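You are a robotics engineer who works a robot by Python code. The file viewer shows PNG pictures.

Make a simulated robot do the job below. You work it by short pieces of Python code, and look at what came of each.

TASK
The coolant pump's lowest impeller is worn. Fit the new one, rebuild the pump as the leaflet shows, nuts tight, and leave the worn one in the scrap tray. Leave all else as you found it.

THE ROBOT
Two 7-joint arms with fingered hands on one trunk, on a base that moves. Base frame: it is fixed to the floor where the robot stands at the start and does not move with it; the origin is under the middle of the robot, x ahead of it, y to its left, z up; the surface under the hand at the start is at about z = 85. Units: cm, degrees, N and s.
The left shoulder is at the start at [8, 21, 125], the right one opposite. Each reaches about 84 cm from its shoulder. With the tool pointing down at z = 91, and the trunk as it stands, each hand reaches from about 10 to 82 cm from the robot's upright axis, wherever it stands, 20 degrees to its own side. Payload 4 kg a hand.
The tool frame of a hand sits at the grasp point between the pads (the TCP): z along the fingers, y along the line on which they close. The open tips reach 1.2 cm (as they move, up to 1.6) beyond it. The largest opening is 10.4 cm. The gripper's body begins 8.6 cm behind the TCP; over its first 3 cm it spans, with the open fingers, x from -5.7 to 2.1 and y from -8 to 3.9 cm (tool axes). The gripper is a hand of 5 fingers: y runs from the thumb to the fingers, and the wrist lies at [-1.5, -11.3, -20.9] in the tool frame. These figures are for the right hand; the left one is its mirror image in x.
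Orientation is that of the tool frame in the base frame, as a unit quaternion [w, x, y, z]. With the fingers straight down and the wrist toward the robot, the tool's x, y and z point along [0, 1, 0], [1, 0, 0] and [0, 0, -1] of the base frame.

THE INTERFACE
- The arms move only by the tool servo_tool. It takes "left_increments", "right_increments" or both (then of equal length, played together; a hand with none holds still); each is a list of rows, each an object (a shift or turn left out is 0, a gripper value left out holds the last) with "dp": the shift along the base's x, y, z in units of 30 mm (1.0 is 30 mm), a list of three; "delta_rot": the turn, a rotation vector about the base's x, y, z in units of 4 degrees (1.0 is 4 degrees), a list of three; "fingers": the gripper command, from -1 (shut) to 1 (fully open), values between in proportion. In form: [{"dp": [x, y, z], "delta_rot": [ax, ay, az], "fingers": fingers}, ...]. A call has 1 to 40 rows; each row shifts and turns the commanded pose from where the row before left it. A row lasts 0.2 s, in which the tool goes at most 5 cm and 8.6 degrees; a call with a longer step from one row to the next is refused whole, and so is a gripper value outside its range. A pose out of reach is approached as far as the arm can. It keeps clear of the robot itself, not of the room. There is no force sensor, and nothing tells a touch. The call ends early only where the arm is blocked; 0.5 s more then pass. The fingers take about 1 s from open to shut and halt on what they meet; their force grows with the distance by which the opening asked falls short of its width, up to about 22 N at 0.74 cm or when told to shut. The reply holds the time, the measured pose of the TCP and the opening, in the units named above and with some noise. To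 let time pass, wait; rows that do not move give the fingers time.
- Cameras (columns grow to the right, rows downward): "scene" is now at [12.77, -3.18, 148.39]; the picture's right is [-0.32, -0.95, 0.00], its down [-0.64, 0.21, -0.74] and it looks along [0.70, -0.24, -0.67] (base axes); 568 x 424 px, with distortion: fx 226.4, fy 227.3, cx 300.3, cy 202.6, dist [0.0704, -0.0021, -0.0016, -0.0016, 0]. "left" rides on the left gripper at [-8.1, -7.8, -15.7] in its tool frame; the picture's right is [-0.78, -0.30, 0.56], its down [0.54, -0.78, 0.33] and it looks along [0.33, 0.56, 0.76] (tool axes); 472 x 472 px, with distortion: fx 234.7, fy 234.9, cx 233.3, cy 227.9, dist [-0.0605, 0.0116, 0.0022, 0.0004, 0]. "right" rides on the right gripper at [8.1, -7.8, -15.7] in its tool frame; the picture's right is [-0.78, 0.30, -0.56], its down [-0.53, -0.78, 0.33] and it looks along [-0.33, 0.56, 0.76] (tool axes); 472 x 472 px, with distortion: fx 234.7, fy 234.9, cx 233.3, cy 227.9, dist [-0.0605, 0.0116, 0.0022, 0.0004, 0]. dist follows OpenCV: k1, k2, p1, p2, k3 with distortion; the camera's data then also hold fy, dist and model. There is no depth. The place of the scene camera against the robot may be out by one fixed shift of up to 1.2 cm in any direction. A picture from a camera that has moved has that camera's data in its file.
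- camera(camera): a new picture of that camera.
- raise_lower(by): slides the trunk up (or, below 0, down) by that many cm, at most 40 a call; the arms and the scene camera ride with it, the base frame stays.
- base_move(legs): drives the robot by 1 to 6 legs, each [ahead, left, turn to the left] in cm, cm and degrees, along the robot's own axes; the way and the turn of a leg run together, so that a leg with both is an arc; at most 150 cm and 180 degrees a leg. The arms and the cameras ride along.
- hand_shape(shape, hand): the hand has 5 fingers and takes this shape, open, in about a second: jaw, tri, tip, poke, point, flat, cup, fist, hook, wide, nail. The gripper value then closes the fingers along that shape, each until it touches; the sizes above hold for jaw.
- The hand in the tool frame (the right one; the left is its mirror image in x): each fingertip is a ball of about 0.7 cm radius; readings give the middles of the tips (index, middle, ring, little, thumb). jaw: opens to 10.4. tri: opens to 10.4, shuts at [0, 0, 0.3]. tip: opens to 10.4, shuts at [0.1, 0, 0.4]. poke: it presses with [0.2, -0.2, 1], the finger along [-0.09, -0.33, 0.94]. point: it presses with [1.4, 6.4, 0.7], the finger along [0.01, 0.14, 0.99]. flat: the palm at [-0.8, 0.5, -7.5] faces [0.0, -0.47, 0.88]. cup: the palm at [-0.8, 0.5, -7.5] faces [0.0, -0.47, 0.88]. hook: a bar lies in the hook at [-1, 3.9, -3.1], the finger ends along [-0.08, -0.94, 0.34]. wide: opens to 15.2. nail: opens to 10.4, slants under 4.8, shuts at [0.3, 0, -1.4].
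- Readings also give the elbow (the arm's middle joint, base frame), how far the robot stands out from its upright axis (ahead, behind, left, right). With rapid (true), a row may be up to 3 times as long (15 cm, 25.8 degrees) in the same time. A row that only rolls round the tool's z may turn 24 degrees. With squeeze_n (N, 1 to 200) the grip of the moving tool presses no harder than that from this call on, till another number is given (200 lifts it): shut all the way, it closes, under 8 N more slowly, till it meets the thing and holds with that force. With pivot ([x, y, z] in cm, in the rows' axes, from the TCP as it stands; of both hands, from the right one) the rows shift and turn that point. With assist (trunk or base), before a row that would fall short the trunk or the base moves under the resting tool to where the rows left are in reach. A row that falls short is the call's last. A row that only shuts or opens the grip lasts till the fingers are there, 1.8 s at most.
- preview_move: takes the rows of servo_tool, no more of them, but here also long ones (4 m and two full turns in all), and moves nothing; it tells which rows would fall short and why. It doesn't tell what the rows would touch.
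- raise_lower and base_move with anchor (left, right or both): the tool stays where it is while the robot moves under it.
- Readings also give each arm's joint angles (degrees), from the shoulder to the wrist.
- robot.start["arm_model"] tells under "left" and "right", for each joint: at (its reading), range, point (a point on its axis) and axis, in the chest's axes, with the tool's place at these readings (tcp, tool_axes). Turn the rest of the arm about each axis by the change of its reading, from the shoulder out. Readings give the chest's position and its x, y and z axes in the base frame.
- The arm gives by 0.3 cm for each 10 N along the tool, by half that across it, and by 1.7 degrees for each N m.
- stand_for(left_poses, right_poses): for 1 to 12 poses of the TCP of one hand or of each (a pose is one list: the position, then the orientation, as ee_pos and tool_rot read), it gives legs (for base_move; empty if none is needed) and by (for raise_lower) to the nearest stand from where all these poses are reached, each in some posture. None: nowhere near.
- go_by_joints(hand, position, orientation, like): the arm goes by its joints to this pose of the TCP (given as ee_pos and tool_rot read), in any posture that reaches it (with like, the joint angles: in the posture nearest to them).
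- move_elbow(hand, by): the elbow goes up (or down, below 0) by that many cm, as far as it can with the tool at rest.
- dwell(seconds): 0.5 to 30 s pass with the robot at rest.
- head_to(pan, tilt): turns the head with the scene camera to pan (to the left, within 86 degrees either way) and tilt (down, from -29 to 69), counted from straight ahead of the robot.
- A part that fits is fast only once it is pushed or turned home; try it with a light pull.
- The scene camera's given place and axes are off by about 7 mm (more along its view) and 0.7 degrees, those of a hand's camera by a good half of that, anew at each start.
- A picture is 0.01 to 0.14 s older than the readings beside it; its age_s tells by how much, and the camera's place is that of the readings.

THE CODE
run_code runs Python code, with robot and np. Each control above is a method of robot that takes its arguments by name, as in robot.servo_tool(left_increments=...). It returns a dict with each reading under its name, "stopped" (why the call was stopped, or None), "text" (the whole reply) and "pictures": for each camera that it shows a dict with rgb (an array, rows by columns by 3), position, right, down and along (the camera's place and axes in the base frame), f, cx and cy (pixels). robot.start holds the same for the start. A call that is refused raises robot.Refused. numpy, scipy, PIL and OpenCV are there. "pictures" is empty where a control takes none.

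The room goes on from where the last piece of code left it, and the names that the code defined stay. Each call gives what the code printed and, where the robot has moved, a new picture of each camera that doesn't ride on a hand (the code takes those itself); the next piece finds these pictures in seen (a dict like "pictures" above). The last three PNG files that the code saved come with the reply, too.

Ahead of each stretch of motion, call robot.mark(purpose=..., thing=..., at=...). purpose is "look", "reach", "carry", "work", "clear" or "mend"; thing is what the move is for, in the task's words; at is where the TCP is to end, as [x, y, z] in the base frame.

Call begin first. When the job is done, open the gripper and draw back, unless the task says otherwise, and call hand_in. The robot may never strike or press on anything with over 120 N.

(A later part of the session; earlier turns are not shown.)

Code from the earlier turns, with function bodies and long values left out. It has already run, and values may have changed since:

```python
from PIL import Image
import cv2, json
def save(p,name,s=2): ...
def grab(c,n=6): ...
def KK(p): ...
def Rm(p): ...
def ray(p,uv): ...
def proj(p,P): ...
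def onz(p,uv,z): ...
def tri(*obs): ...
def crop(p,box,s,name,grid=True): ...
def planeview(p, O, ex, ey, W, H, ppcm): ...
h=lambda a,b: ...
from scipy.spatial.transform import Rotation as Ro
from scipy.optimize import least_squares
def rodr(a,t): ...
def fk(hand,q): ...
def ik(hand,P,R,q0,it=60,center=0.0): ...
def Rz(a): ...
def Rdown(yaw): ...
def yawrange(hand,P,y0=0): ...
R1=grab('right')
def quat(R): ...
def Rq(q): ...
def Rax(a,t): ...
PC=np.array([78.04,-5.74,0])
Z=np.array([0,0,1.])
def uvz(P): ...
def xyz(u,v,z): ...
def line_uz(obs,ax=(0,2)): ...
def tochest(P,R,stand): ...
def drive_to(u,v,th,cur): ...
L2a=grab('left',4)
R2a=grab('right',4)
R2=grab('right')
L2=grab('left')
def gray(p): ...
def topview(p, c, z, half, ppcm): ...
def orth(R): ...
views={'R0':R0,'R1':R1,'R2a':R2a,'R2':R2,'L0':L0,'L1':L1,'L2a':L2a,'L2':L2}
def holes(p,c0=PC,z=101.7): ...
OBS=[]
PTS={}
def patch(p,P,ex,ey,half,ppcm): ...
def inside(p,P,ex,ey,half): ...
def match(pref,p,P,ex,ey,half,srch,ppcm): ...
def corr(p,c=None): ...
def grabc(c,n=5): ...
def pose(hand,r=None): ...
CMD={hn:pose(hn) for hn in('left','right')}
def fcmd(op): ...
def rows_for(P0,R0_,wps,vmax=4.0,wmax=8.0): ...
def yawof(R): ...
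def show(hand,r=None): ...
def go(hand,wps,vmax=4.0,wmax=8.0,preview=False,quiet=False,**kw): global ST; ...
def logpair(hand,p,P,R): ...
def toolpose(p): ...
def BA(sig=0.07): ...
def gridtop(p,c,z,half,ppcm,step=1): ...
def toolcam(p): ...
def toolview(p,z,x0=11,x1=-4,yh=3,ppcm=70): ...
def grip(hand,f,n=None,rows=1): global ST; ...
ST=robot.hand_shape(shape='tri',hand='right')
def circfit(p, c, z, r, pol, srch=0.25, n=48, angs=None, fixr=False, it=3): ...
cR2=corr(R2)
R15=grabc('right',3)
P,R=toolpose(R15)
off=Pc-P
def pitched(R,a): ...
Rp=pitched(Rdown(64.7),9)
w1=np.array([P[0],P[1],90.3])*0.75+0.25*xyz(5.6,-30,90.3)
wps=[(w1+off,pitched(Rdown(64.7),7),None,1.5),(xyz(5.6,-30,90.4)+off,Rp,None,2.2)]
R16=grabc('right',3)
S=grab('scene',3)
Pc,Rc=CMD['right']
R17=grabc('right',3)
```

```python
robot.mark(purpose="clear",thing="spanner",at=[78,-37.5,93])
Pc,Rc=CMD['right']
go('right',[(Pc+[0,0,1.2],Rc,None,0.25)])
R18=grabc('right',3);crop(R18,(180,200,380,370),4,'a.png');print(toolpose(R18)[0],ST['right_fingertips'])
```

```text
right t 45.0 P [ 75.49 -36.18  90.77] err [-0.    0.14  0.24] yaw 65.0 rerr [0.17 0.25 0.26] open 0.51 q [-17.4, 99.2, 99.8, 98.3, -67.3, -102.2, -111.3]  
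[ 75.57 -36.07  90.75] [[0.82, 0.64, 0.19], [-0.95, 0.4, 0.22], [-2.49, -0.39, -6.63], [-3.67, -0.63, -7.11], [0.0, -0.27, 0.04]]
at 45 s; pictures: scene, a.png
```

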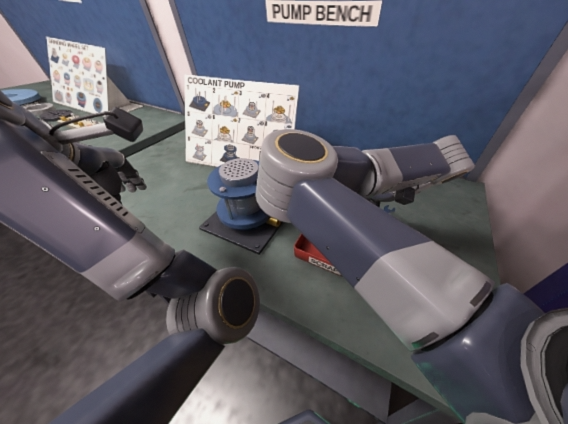

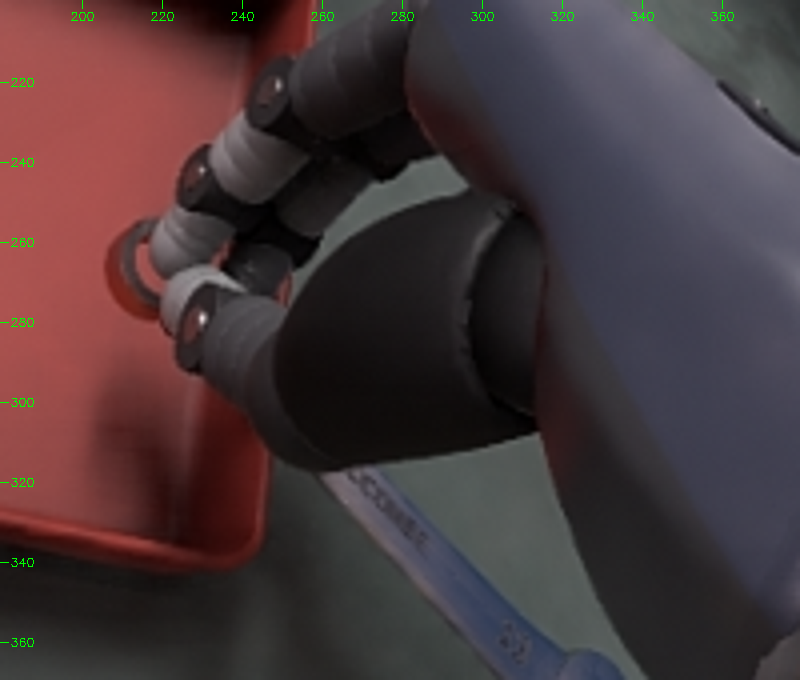

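```python
Pc,Rc=CMD['right']
robot.mark(purpose="reach",thing="spanner",at=[81,-41,87])
go('right',[(Pc+[0,0,1.2],Rc,None,0.4),(Pc+[4.6,-4.0,1.6],pitched(Rdown(52),14),fcmd(3.2),2.0)])
R19=grabc('right',4);save(R19,'a.png');crop(R19,(130,200,330,380),5,'b.png');print(toolpose(R19)[0],ST['right_fingertips'],ST['right_elbow'])
```

```text
right t 46.9 P [ 80.17 -40.4   92.17] err [ 0.08 -0.08  0.04] yaw 52.2 rerr [0.09 0.05 0.25] open 2.93 q [-5.5, 103.4, 103.0, 89.0, -70.5, -98.7, -99.6]  
[ 80.27 -40.38  92.14] [[0.87, 2.31, 0.43], [-0.8, 2.24, 0.45], [-2.52, -0.67, -5.59], [-3.63, -0.81, -6.24], [0.01, -2.43, 0.31]] [61.35, -29.64, 119.27]
at 47 s; pictures: scene, a.png, b.png
```

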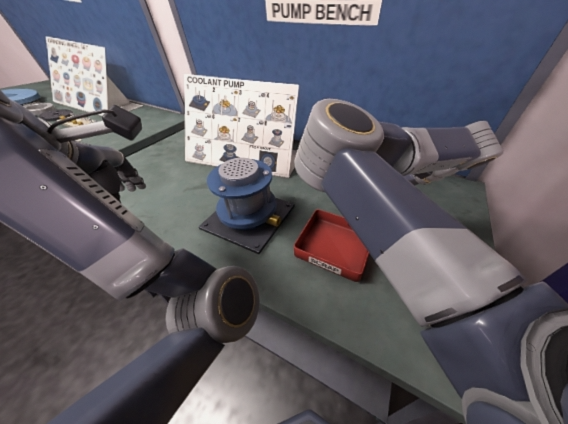

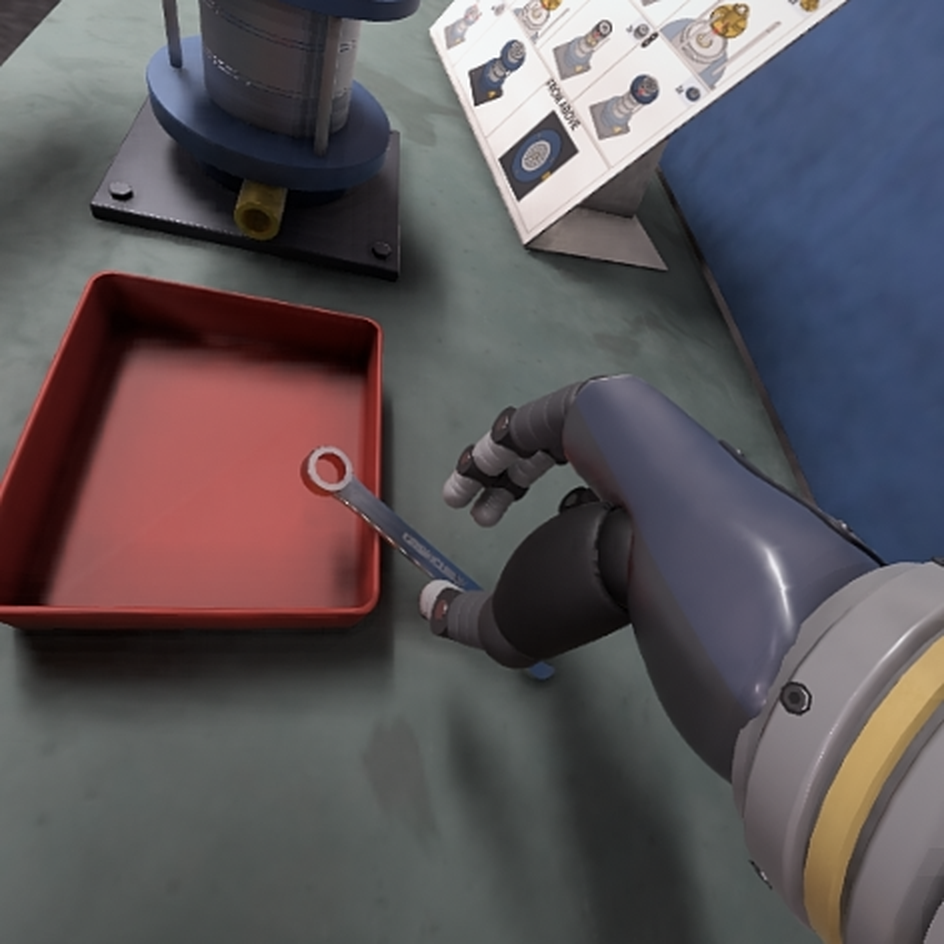

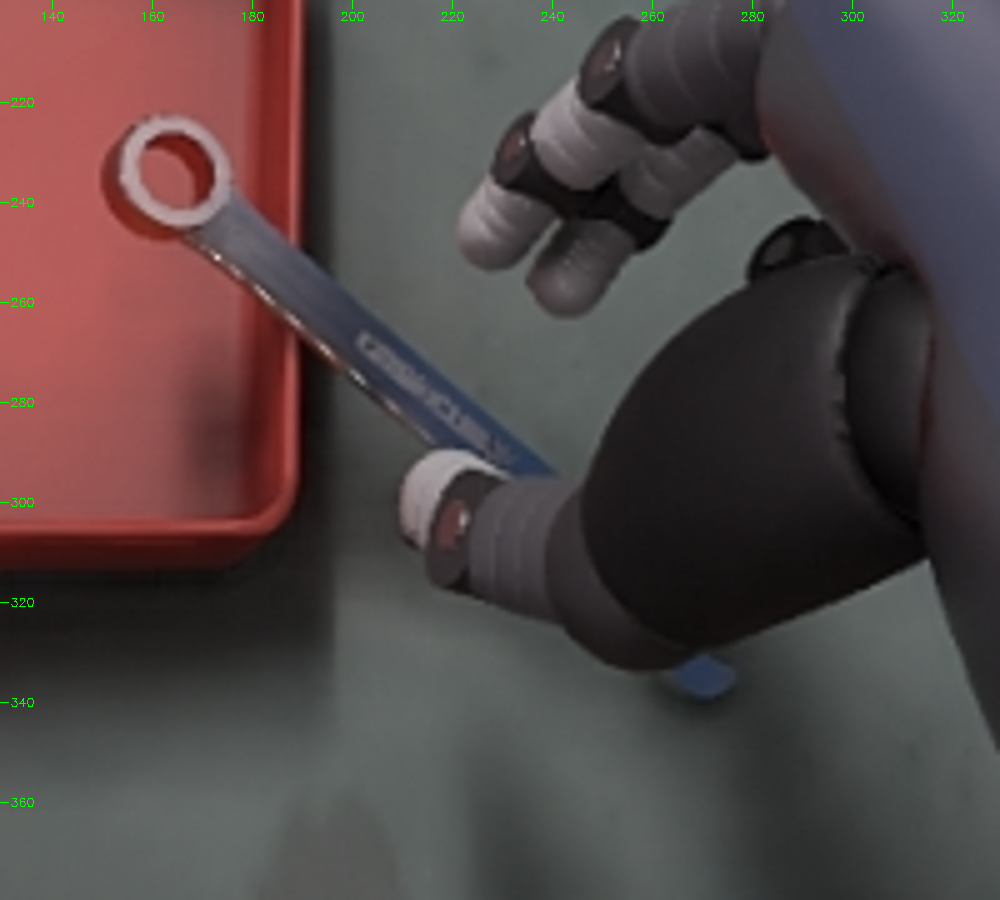

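```python
Prim=onz(R19,(188.5,255.3),88.95);print(Prim,uvz(Prim))
def sp_res(x):
    O=x[:3];d=np.array([np.cos(x[3])*np.cos(x[4]),np.sin(x[3])*np.cos(x[4]),-np.sin(x[4])])
    return np.r_[proj(R19,O)[0]-(164.5,233.8),proj(R19,O+d*x[5]-[0,0,.22])[0]-(188.5,255.3),(O+d*x[5]-[0,0,.22])[2]*5-88.95*5,proj(R19,O+d*x[6]-[0,0,.22])[0]-(232,291.5),((O+d*14.8)[2]-85.72)*5]
s=least_squares(sp_res,[75.4,-35.8,90,-0.8,0.28,3,8.7]);print(s.x[:3],np.degrees(s.x[3:5]),s.x[5:],s.fun)
O=s.x[:3];d=np.array([np.cos(s.x[3])*np.cos(s.x[4]),np.sin(s.x[3])*np.cos(s.x[4]),-np.sin(s.x[4])]);n=np.cross(Z,d);n/=np.linalg.norm(n)
im=planeview(R19,O-[0,0,0.1]-2*d+2*n,d,-n,18,4,60).copy();im[120,::3]=(0,255,0)
for k in range(0,17):cv2.putText(im,str(k),((k+2)*60,14),0,0.45,(0,255,0),1);im[:10,min((k+2)*60,1079)]=(0,255,0)
Image.fromarray(im).save('a.png')
```

```text
[ 78.15 -37.16  88.95] [  8.24 -30.32  88.95]
[ 76.19 -35.1   90.04] [-46.33  16.95] [2.97 8.88] [-0.01  0.01  0.01 -0.02  0.   -0.01  0.01 -0.  ]
at 47 s; pictures: a.png
```

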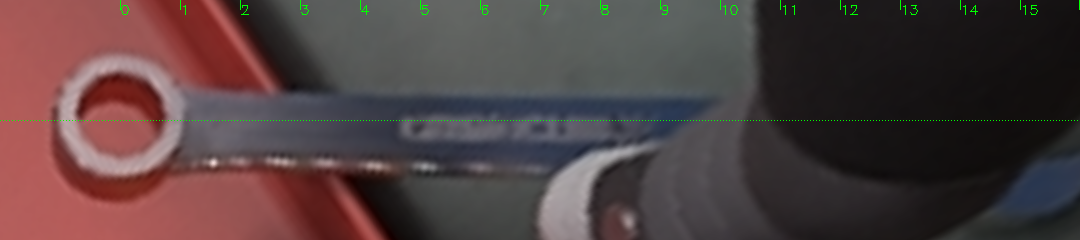

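```python
Rg=pitched(Rdown(43.0),17);print(Rg[:,0],-d)
H=O+8*d+0.4*Rg[:,2]-0.11*n
Tg=H-Rg@np.array([0,-0.1,0.15])
P,R=toolpose(R19);CMD['right']=(P,CMD['right'][1])
go('right',[(Tg-2.0*Rg[:,2],Rg,fcmd(2.6),1.5),(Tg,Rg,None,0.7)])
R20=grabc('right',4);crop(R20,(120,180,300,340),5,'b.png');P,R=toolpose(R20);print(P,Tg,ST['right_fingertips'],ST['right_elbow'])
q=toolcam(R20)
for z in (-0.5,-0.25,0,0.25):
    c=onz(q,(143,213),z);print(z,circfit(q,c,z,1.02,-1,0.3))
Image.fromarray(toolview(R20,-0.05)).save('c.png')
```

```text
[-0.65  0.7   0.29] [-0.66  0.69  0.29]
right t 49.0 P [ 81.27 -40.59  87.42] err [-0.15  0.   -0.04] yaw 43.0 rerr [ 0.05 -0.21  0.01] open 2.69 q [-3.6, 98.5, 108.7, 89.1, -63.9, -92.3, -95.6]  
[ 81.39 -40.51  87.38] [ 81.42 -40.59  87.46] [[0.87, 2.03, 0.5], [-0.82, 2.05, 0.48], [-2.52, -0.67, -5.59], [-3.63, -0.81, -6.24], [-0.06, -2.2, 0.23]] [62.22, -30.21, 116.65]
-0.5 (array([ 8.  ,  0.06, -0.5 ]), np.float64(1.0265095926292946), np.float64(0.015947759675358664), 48)
-0.25 (array([ 8.  ,  0.19, -0.25]), np.float64(1.0435434950507387), np.float64(0.017176935068662247), 48)
0 (array([7.99, 0.32, 0.  ]), np.float64(1.0598659481596082), np.float64(0.016669812463812494), 48)
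0.25 (array([7.99, 0.45, 0.25]), np.float64(1.075737368766216), np.float64(0.016696659641600387), 48)
at 49 s; pictures: scene, b.png, c.png
```

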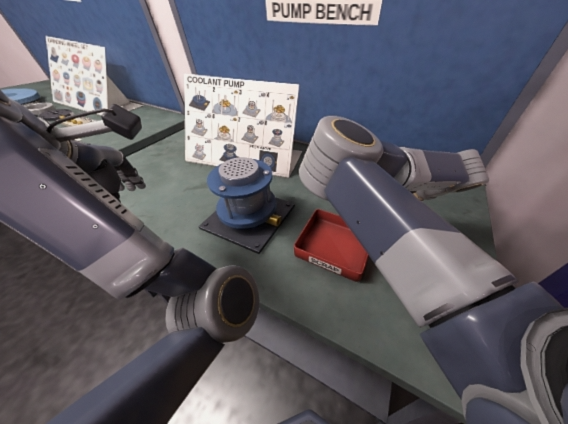

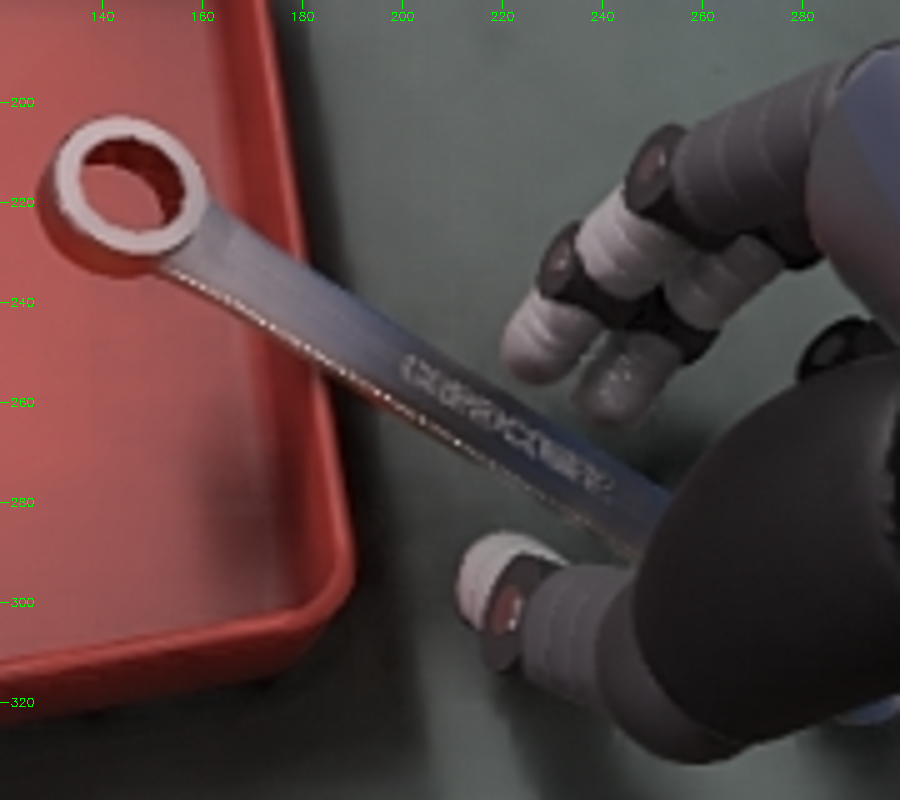

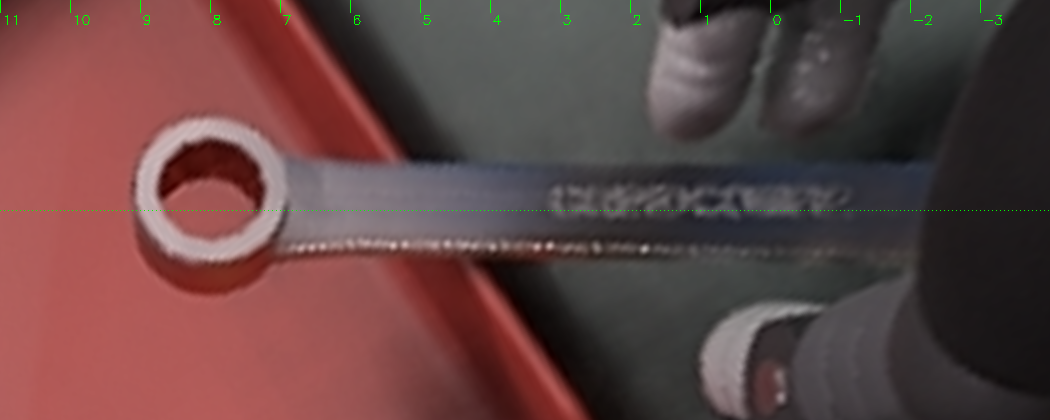

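```python
c20=proj(toolcam(R20),[8.0,0.19,-0.25])[0]
X,e=tri((R19,(164.5,233.6)),(R20,c20));print(R.T@(X-P),e)
grip('right',-1,20,rows=3)
R21=grabc('right',3);crop(R21,(120,180,300,340),5,'a.png');print(ST['right_fingertips'])
robot.mark(purpose="carry",thing="spanner",at=[82,-42,92])
Pc,Rc=CMD['right']
go('right',[(Pc+[0,0,1.0],Rc,None,0.5),(Pc+[0.5,-0.5,4.5],pitched(Rdown(38),8),None,1.2)])
R22=grabc('right',4);crop(R22,(120,180,300,340),5,'b.png');print(ST['right_fingertips'])
q=toolcam(R22)
Image.fromarray(toolview(R22,-0.05)).save('c.png')
```

```text
[ 8.07 -0.74 -1.93] [array([ 0.9, -0.2]), array([-1.1,  0.5])]
right t 50.9 P [ 81.27 -40.57  87.4 ] err [-0.15  0.02 -0.06] yaw 43.0 rerr [ 0.05 -0.21  0.01] open 0.22 q [-3.6, 98.5, 108.7, 89.1, -63.9, -92.3, -95.6]  
[0.87, 0.57, 0.36] [0.25, -0.09, -0.1]
[[0.87, 0.57, 0.36], [-0.85, 0.1, 0.09], [-2.46, -0.65, -6.08], [-3.51, -0.8, -6.69], [0.25, -0.09, -0.1]]
right t 52.4 P [ 81.72 -40.95  92.1 ] err [-0.2   0.14  0.14] yaw 38.0 rerr [ 0.11 -0.15  0.04] open 0.0 q [-11.8, 103.7, 100.7, 96.6, -65.3, -87.3, -92.8]  
[[0.9, 0.56, 0.26], [-1.2, -0.31, 0.0], [-2.48, -0.63, -6.37], [-3.55, -0.68, -6.91], [0.05, 0.09, 0.03]]
at 52 s; pictures: scene, a.png, b.png, c.png
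```

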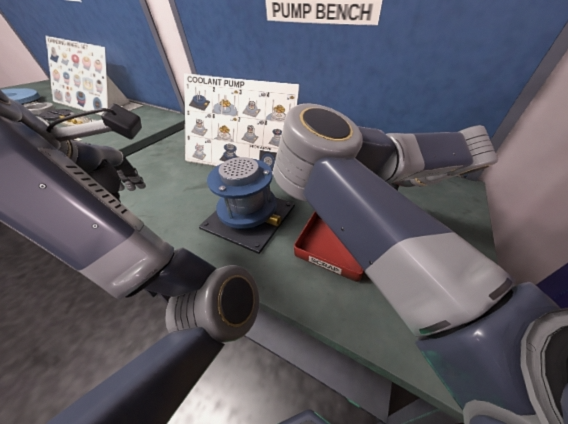

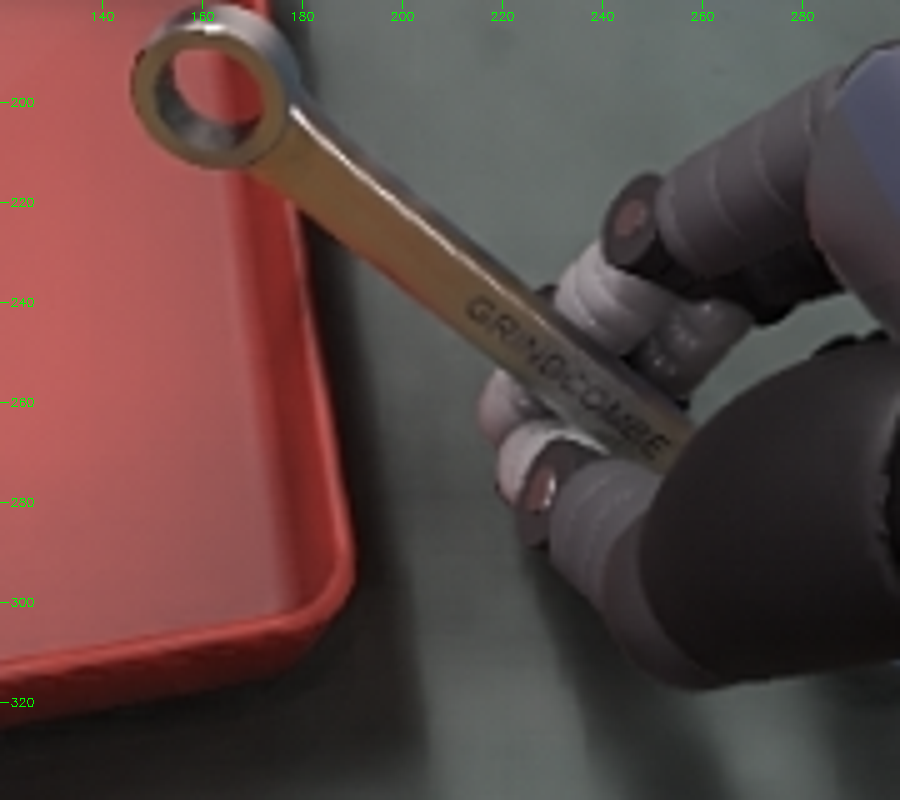

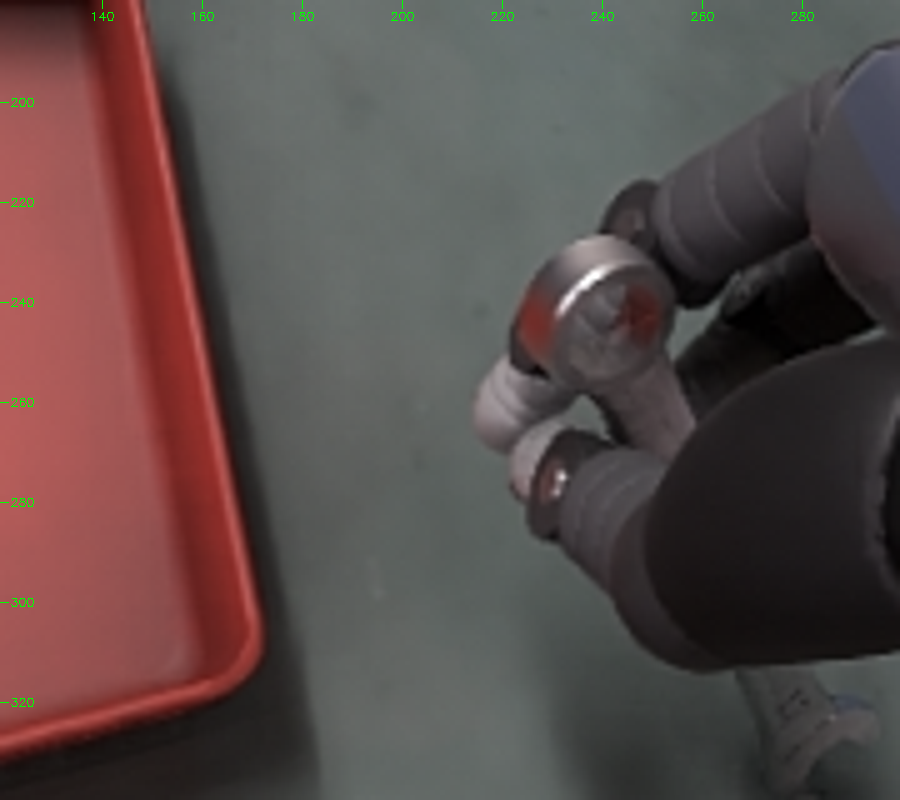

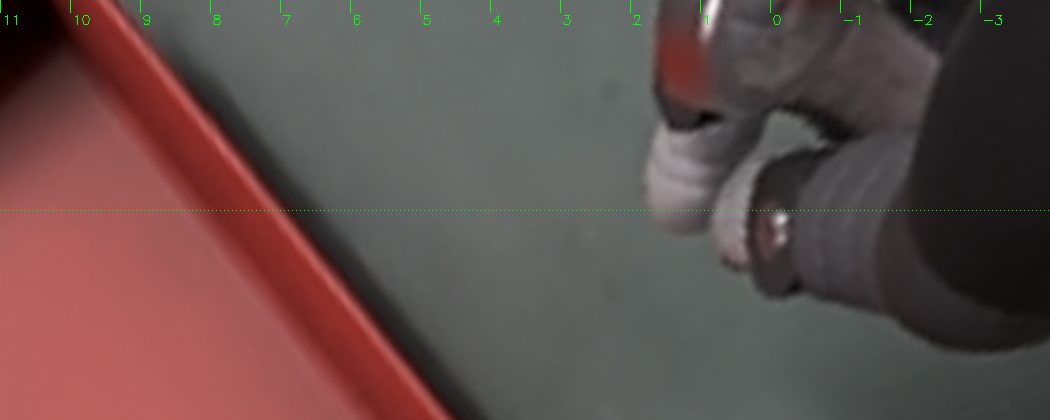

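```python
R23=grabc('right',5);save(R23,'a.png')
q=dict(R23);q['rgb']=np.clip(255*(R23['rgb']/255.)**0.6,0,255).astype(np.uint8)
crop(q,(200,210,320,370),7,'b.png')
P,R=toolpose(R23);print(P,R)
q=dict(R21);q['rgb']=np.clip(255*(R21['rgb']/255.)**0.6,0,255).astype(np.uint8)
crop(q,(130,170,350,370),5,'c.png')
```

```text
[ 81.9  -40.94  91.87] [[-0.61  0.79 -0.08]
 [ 0.78  0.61  0.11]
 [ 0.14  0.   -0.99]]
at 52 s; pictures: a.png, b.png, c.png
```

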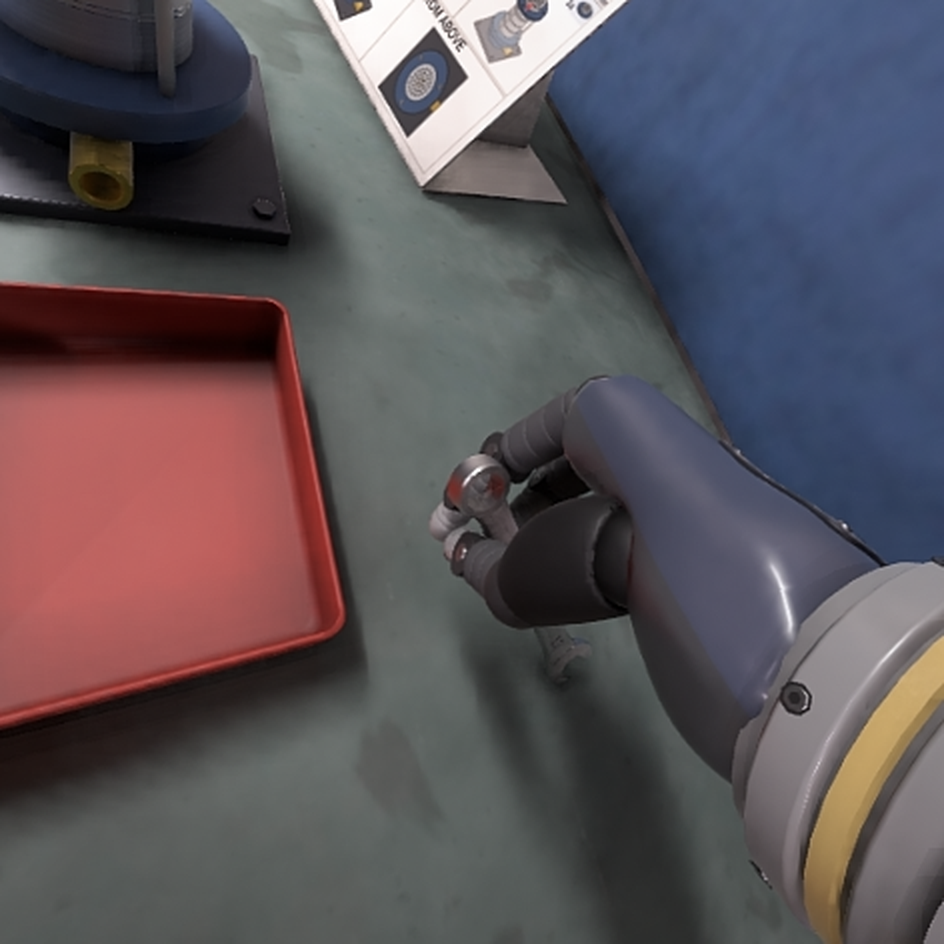

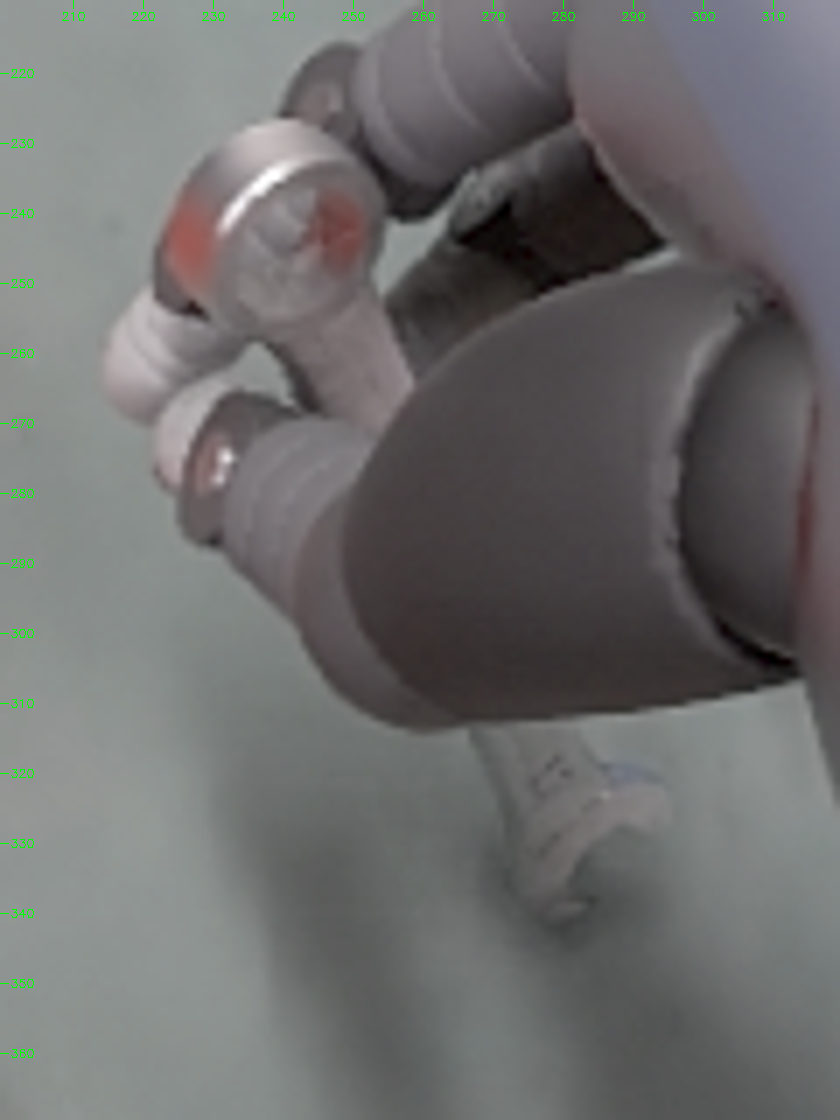

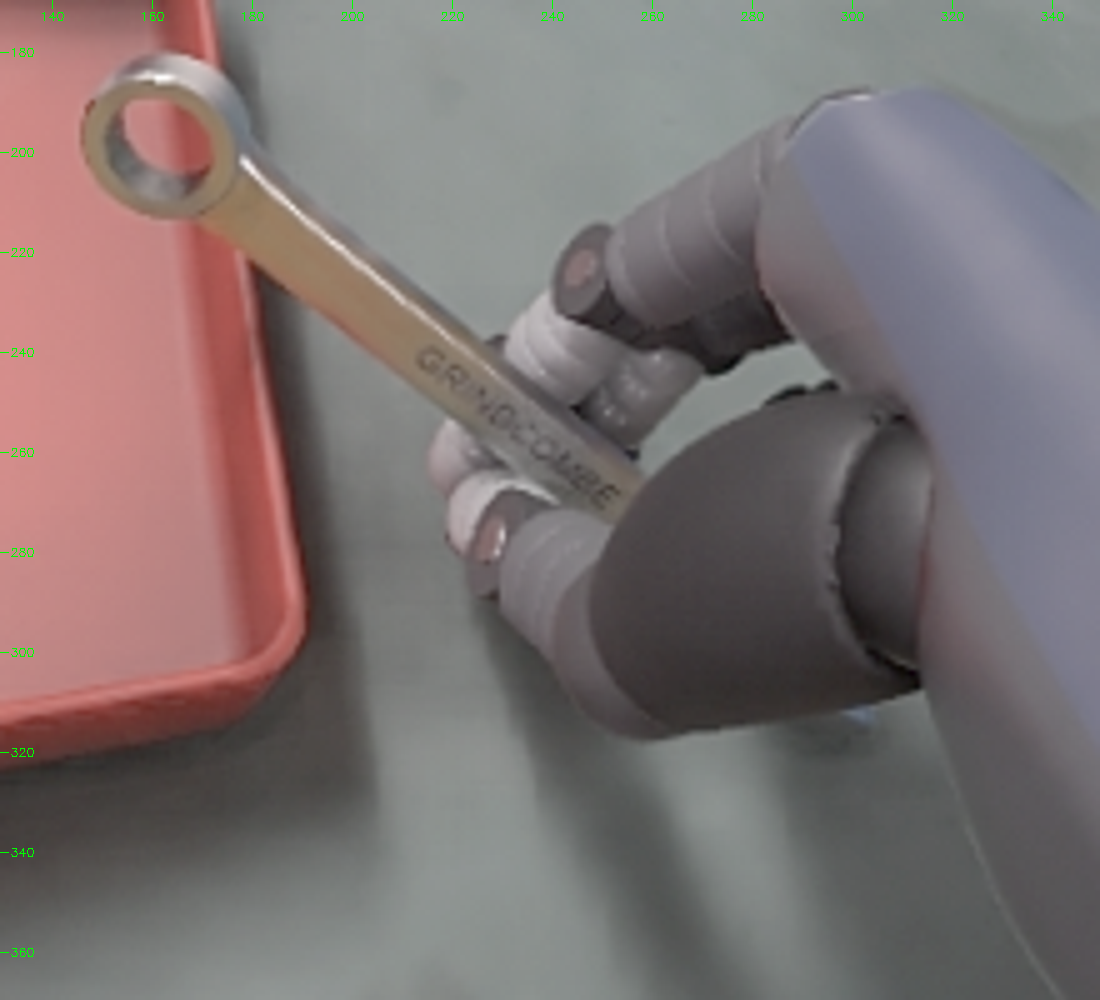

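```python
robot.mark(purpose="mend",thing="spanner",at=[83,-42.5,86.3])
Pc,Rc=CMD['right'];off=Pc-P
T=np.array([82.9,-42.6,86.35])+off
go('right',[(T,pitched(Rdown(36),4),None,0.7)])
R24=grabc('right',3);crop(R24,(130,170,350,370),4,'a.png')
ST=robot.servo_tool(right_increments=[{'dp':[0,0,0.0001],'fingers':fcmd(o)} for o in (0.2,0.5,0.8,1.1,1.4,1.7,2.0,2.4,2.8)]);show('right')
R25=grabc('right',3);crop(R25,(130,170,350,370),4,'b.png');print(toolpose(R25)[0],ST['right_fingertips'])
```

```text
right t 54.8 P [ 82.61 -42.66  86.49] err [-0.31  0.09  0.05] yaw 36.2 rerr [ 0.27 -0.02  0.2 ] open 0.0 q [-10.4, 97.1, 105.9, 96.6, -57.6, -80.7, -98.5]  
right t 58.4 P [ 82.63 -42.67  86.53] err [-0.29  0.08  0.09] yaw 36.2 rerr [ 0.22 -0.13  0.19] open 2.59 q [-10.3, 97.2, 106.1, 96.6, -57.6, -80.6, -98.7]  
[ 82.77 -42.7   86.55] [[0.84, 2.1, 0.4], [-0.81, 2.1, 0.38], [-2.45, -0.73, -5.45], [-3.63, -0.83, -6.19], [0.03, -2.08, 0.32]]
at 58 s; pictures: scene, a.png, b.png
```

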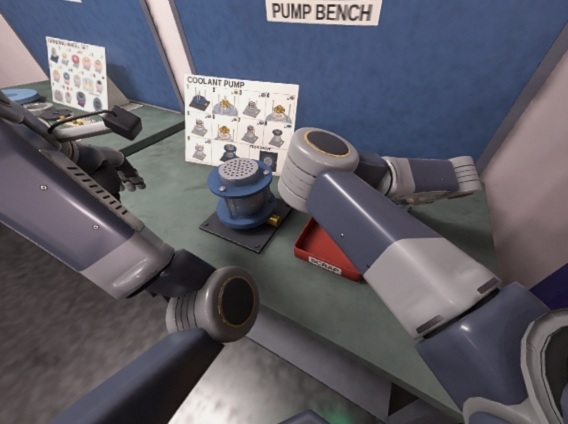

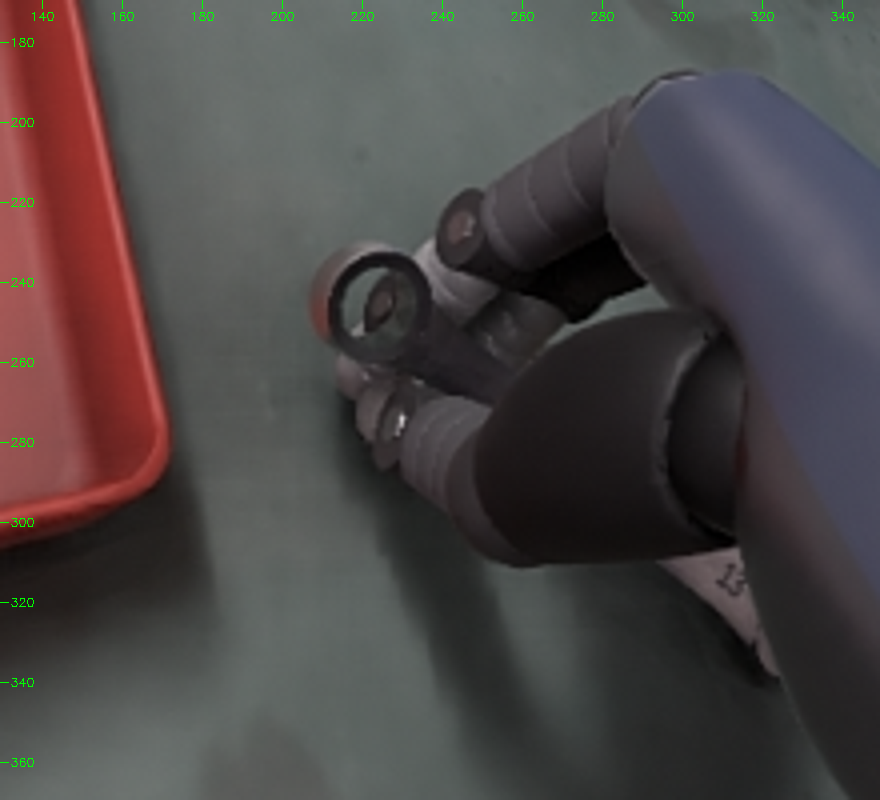

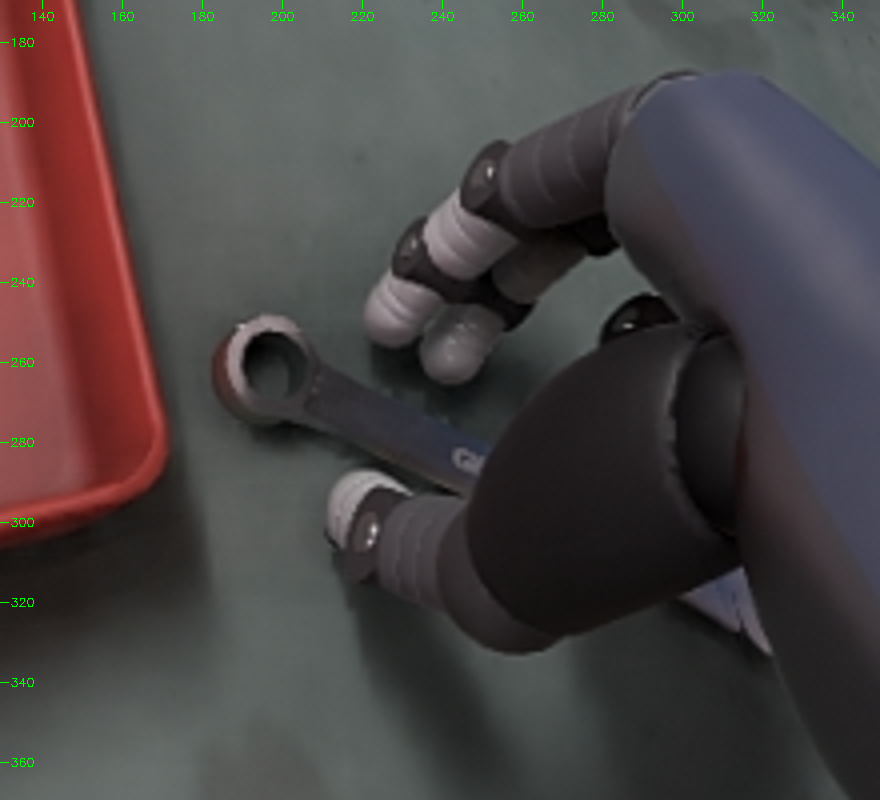

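```python
SPring=onz(R25,(197.5,261.5),85.8);print(SPring,uvz(SPring))
robot.mark(purpose="reach",thing="pump nut",at=[79.8,-12.1,101])
ST=robot.raise_lower(by=20)
R26=grabc('right',3)
leg=drive_to(-48.5,-20,0,ST);print(leg)
ST=robot.base_move(legs=[leg]);print(ST['text'])
CMD={hn:pose(hn) for hn in('left','right')}
L3=grabc('left');R27=grabc('right');save(L3,'a.png');save(R27,'b.png');crop(R16,(255,0,325,55),14,'c.png')
logpair('left',L3,*pose('left'));logpair('right',R27,*pose('right'))
```

```text
[ 80.97 -40.59  85.8 ] [ 11.85 -32.91  85.8 ]
[7.492495702790712, 20.731000076599173, -44.5]
time_s: 64.4
left_ee_pos: [79.41, -10.87, 125.77]
left_tool_rot: [-0.001, 0.789, 0.614, 0.0]
left_opening: 10.38
left_shape: jaw
left_fingertips: [[-0.58, 5.8, 0.29], [1.13, 5.9, 0.43], [2.77, 6.0, 0.02], [4.29, 5.73, -1.93], [0.01, -5.9, 0.27]]
left_joint angles: [-36.6, 73.7, 34.9, 100.4, -46.6, -115.5, -27.8]
left_elbow: [55.66, -17.48, 121.95]
right_ee_pos: [63.97, -62.23, 106.56]
right_tool_rot: [-0.021, 0.752, 0.659, 0.029]
right_opening: 2.62
right_shape: tri
right_fingertips: [[0.84, 2.1, 0.4], [-0.81, 2.1, 0.38], [-2.45, -0.73, -5.45], [-3.63, -0.83, -6.19], [0.0, -2.15, 0.3]]
right_joint angles: [-10.5, 97.2, 106.0, 96.8, -57.5, -80.6, -98.7]
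right_elbow: [57.95, -35.66, 136.13]
trunk travel left (down, up): [-69.4, 14.6]
robot x, y, heading: [25.2, -12.99, -14.1]
stands out: [59.1, 27.0, 30.0, 46.8]
chest position: [26.24, -13.25, 131.81]
chest axes: [[0.9693, -0.2459, -0.0032], [0.2459, 0.9693, 0.0002], [0.003, -0.001, 1.0]]
head pan, tilt: [-18.6, 42.3]
at 64 s; pictures: scene, a.png, b.png, c.png
```

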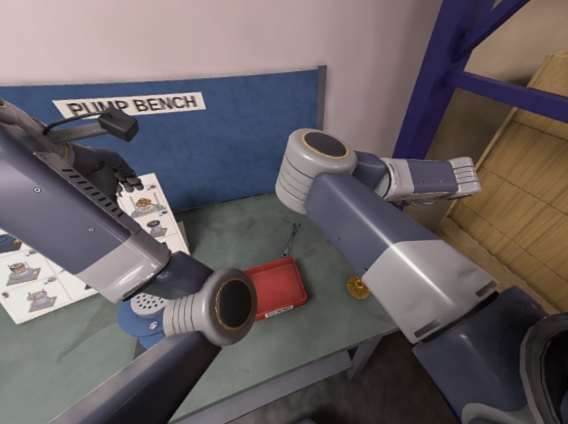

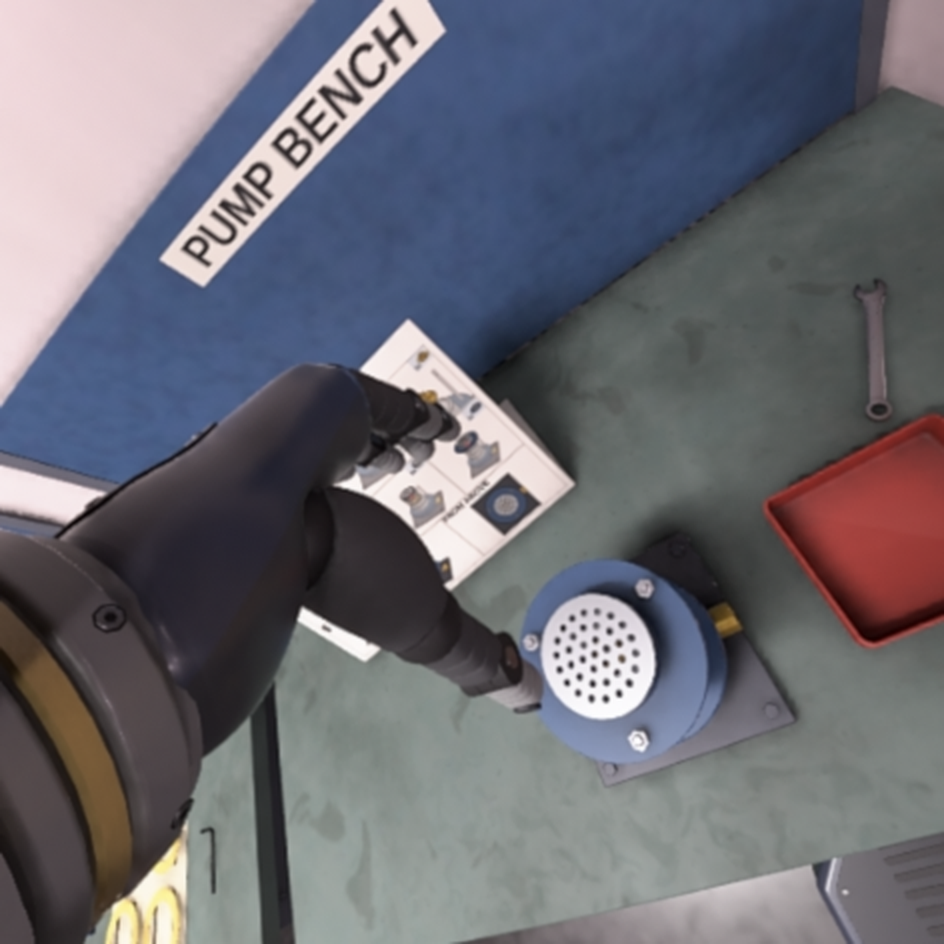

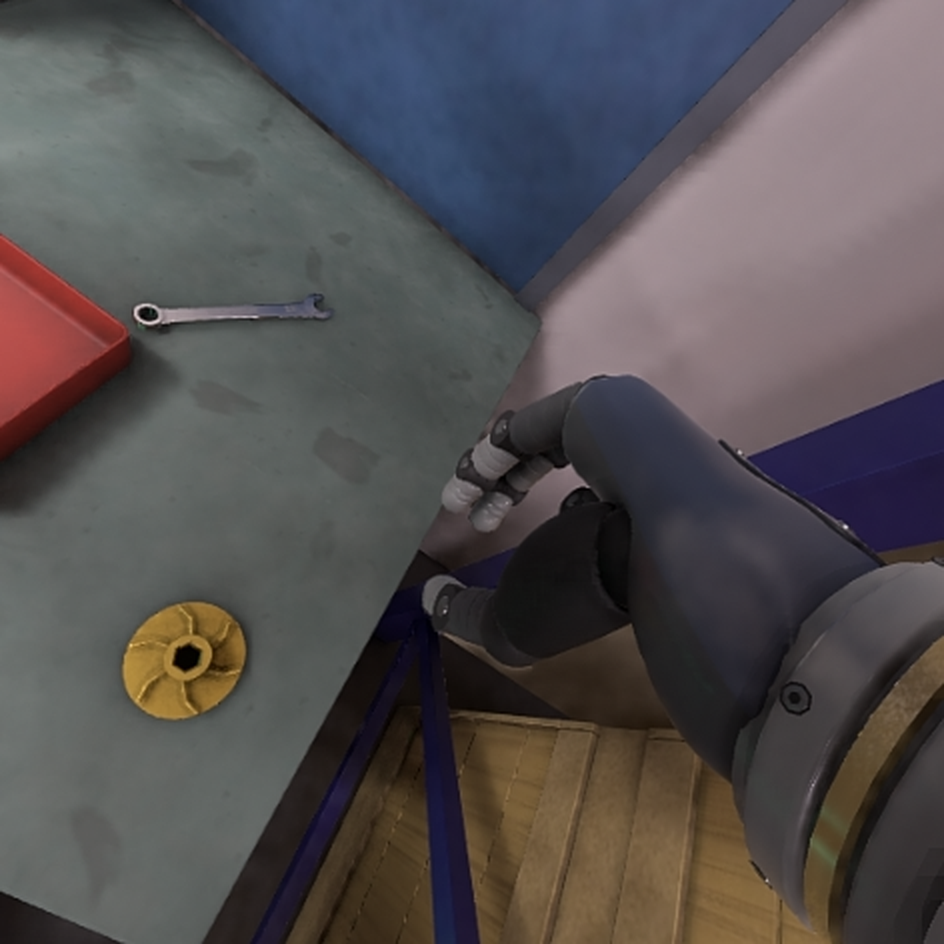

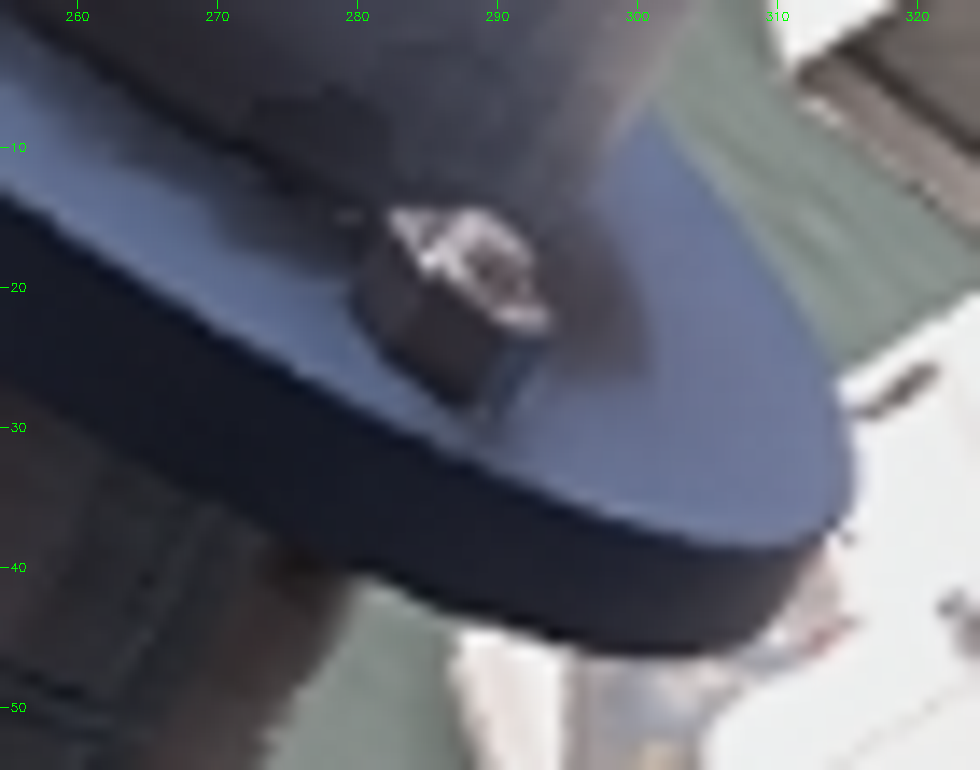

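```python
def addholes(k,p):
    views[k]=p;ids=[i for i in PTS if i[0]=='h'];ref=np.array([PTS[i] for i in ids]);c=ref.mean(0)
    H=holes(corr(p),c,c[2]);sh=np.zeros(3)
    for it in range(3):
        D=np.linalg.norm((H-sh)[:,None]-ref[None],axis=2); j=D.argmin(1); ok=D.min(1)<0.45
        sh=np.median(H[ok]-ref[j[ok]],0)
    ok=np.linalg.norm(H-sh-ref[j],axis=1)<0.15;print(k,ok.sum(),'shift',sh)
    for P,jj in zip(H[ok],j[ok]):
        uv=proj(corr(p),P)[0]
        if 4<uv[0]<467 and 4<uv[1]<467: OBS.append((k,ids[jj],uv,0.5))
addholes('L3',L3)
PC[:2]=[78.07,-5.81]
def circ3(ps,c,z,r,pol,angs=None,srch=0.3):
    out=[]
    for p in ps:
        try: out.append(circfit(corr(p),c,z,r,pol,srch,angs=angs))
        except Exception as e: out.append(None)
    return out
for o in circ3([R1,R2a,L3,L2a],PC,102.34,4.65,-1):print('strainer',o)
for z in (99.8,100.0,100.2):
  for o in circ3([R1,R2a,L3,L2a],PC,z,8.2,0):print('flange',o)
def overlay(p,curves,box,s,name,gamma=1.0):
    im=Image.fromarray(np.clip(255*(p['rgb']/255.)**gamma,0,255).astype(np.uint8)).crop(box); im=im.resize((im.width*s,im.height*s),Image.BICUBIC);a=np.array(im)
    for cv_ in curves:
        q=(proj(p,cv_)-np.array(box[:2])+0.5)*s-0.5
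        cv2.polylines(a,[np.round(q*16).astype(np.int32)],False,(0,255,0),1,cv2.LINE_AA,4)
    if name:Image.fromarray(a).save(name)
    return a
def circle(c,z,r,n=72,ph=0): t=np.radians(np.linspace(0,360,n+1)+ph);return np.c_[c[0]+r*np.cos(t),c[1]+r*np.sin(t),np.full(n+1,z)]
NUT={k:PC+6.65*np.array([np.cos(np.radians(a)),np.sin(np.radians(a)),0]) for k,a in (('A',165),('B',-75),('C',45))}
overlay(corr(R16),[circle(PC,100,8.2),circle(PC,99,8.2),circle(NUT['B'],100.68,0.75,6),circle(NUT['B'],100,0.75,6),circle(PC,100,4.7)],(180,0,325,130),8,'a.png',0.7)
rows_=[]
for k in 'ABC':
    rows_.append(np.hstack([topview(corr(p),NUT[k],100.68,1.4,70) for p in (R1,R2a,R2,L2,L3)]))
a=np.vstack(rows_);a[98::196,::2]=(0,255,0);a[::2,98::196]=(0,255,0)
Image.fromarray(a).save('b.png')
```

```text
L3 37 shift [ 0.12 -0.08 -0.  ]
strainer (array([ 78.08,  -5.8 , 102.34]), np.float64(4.68995934505345), np.float64(0.014364265334421589), 48)
strainer (array([ 78.15,  -5.88, 102.34]), np.float64(4.683447281637153), np.float64(0.012953515694011042), 48)
strainer (array([ 78.19,  -5.9 , 102.34]), np.float64(4.712929547079098), np.float64(0.013878417114458586), 48)
strainer (array([ 78.07,  -5.7 , 102.34]), np.float64(4.706929419738208), np.float64(0.01568644148778109), 48)
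flange (array([78.16, -5.78, 99.8 ]), np.float64(8.036665323112109), np.float64(0.017702182917076925), 39)
flange (array([78.22, -5.78, 99.8 ]), np.float64(8.010248982628966), np.float64(0.016110828420409895), 42)
flange (array([78.27, -5.86, 99.8 ]), np.float64(8.03269215654917), np.float64(0.020794113482125454), 45)
flange (array([78.22, -5.71, 99.8 ]), np.float64(8.020737566437083), np.float64(0.017988521244479472), 44)
flange (array([ 78.11,  -5.79, 100.  ]), np.float64(8.001376550739321), np.float64(0.017584581197284344), 39)
flange (array([ 78.18,  -5.87, 100.  ]), np.float64(7.973298366938464), np.float64(0.016855680201425915), 42)
flange (array([ 78.23,  -5.91, 100.  ]), np.float64(7.9933802233540545), np.float64(0.02086162915895695), 45)
flange (array([ 78.11,  -5.71, 100.  ]), np.float64(7.9838372342062485), np.float64(0.01739533657678205), 44)
flange (array([ 78.06,  -5.82, 100.2 ]), np.float64(7.962768642165596), np.float64(0.017649133047360266), 39)
flange (array([ 78.14,  -5.96, 100.2 ]), np.float64(7.934589495745856), np.float64(0.022745596167399462), 42)
flange (array([ 78.19,  -5.97, 100.2 ]), np.float64(7.953729848169401), np.float64(0.021988367328055425), 45)
flange (array([ 78.  ,  -5.71, 100.2 ]), np.float64(7.944306458879682), np.float64(0.01798855358850826), 44)
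at 64 s; pictures: a.png, b.png
```

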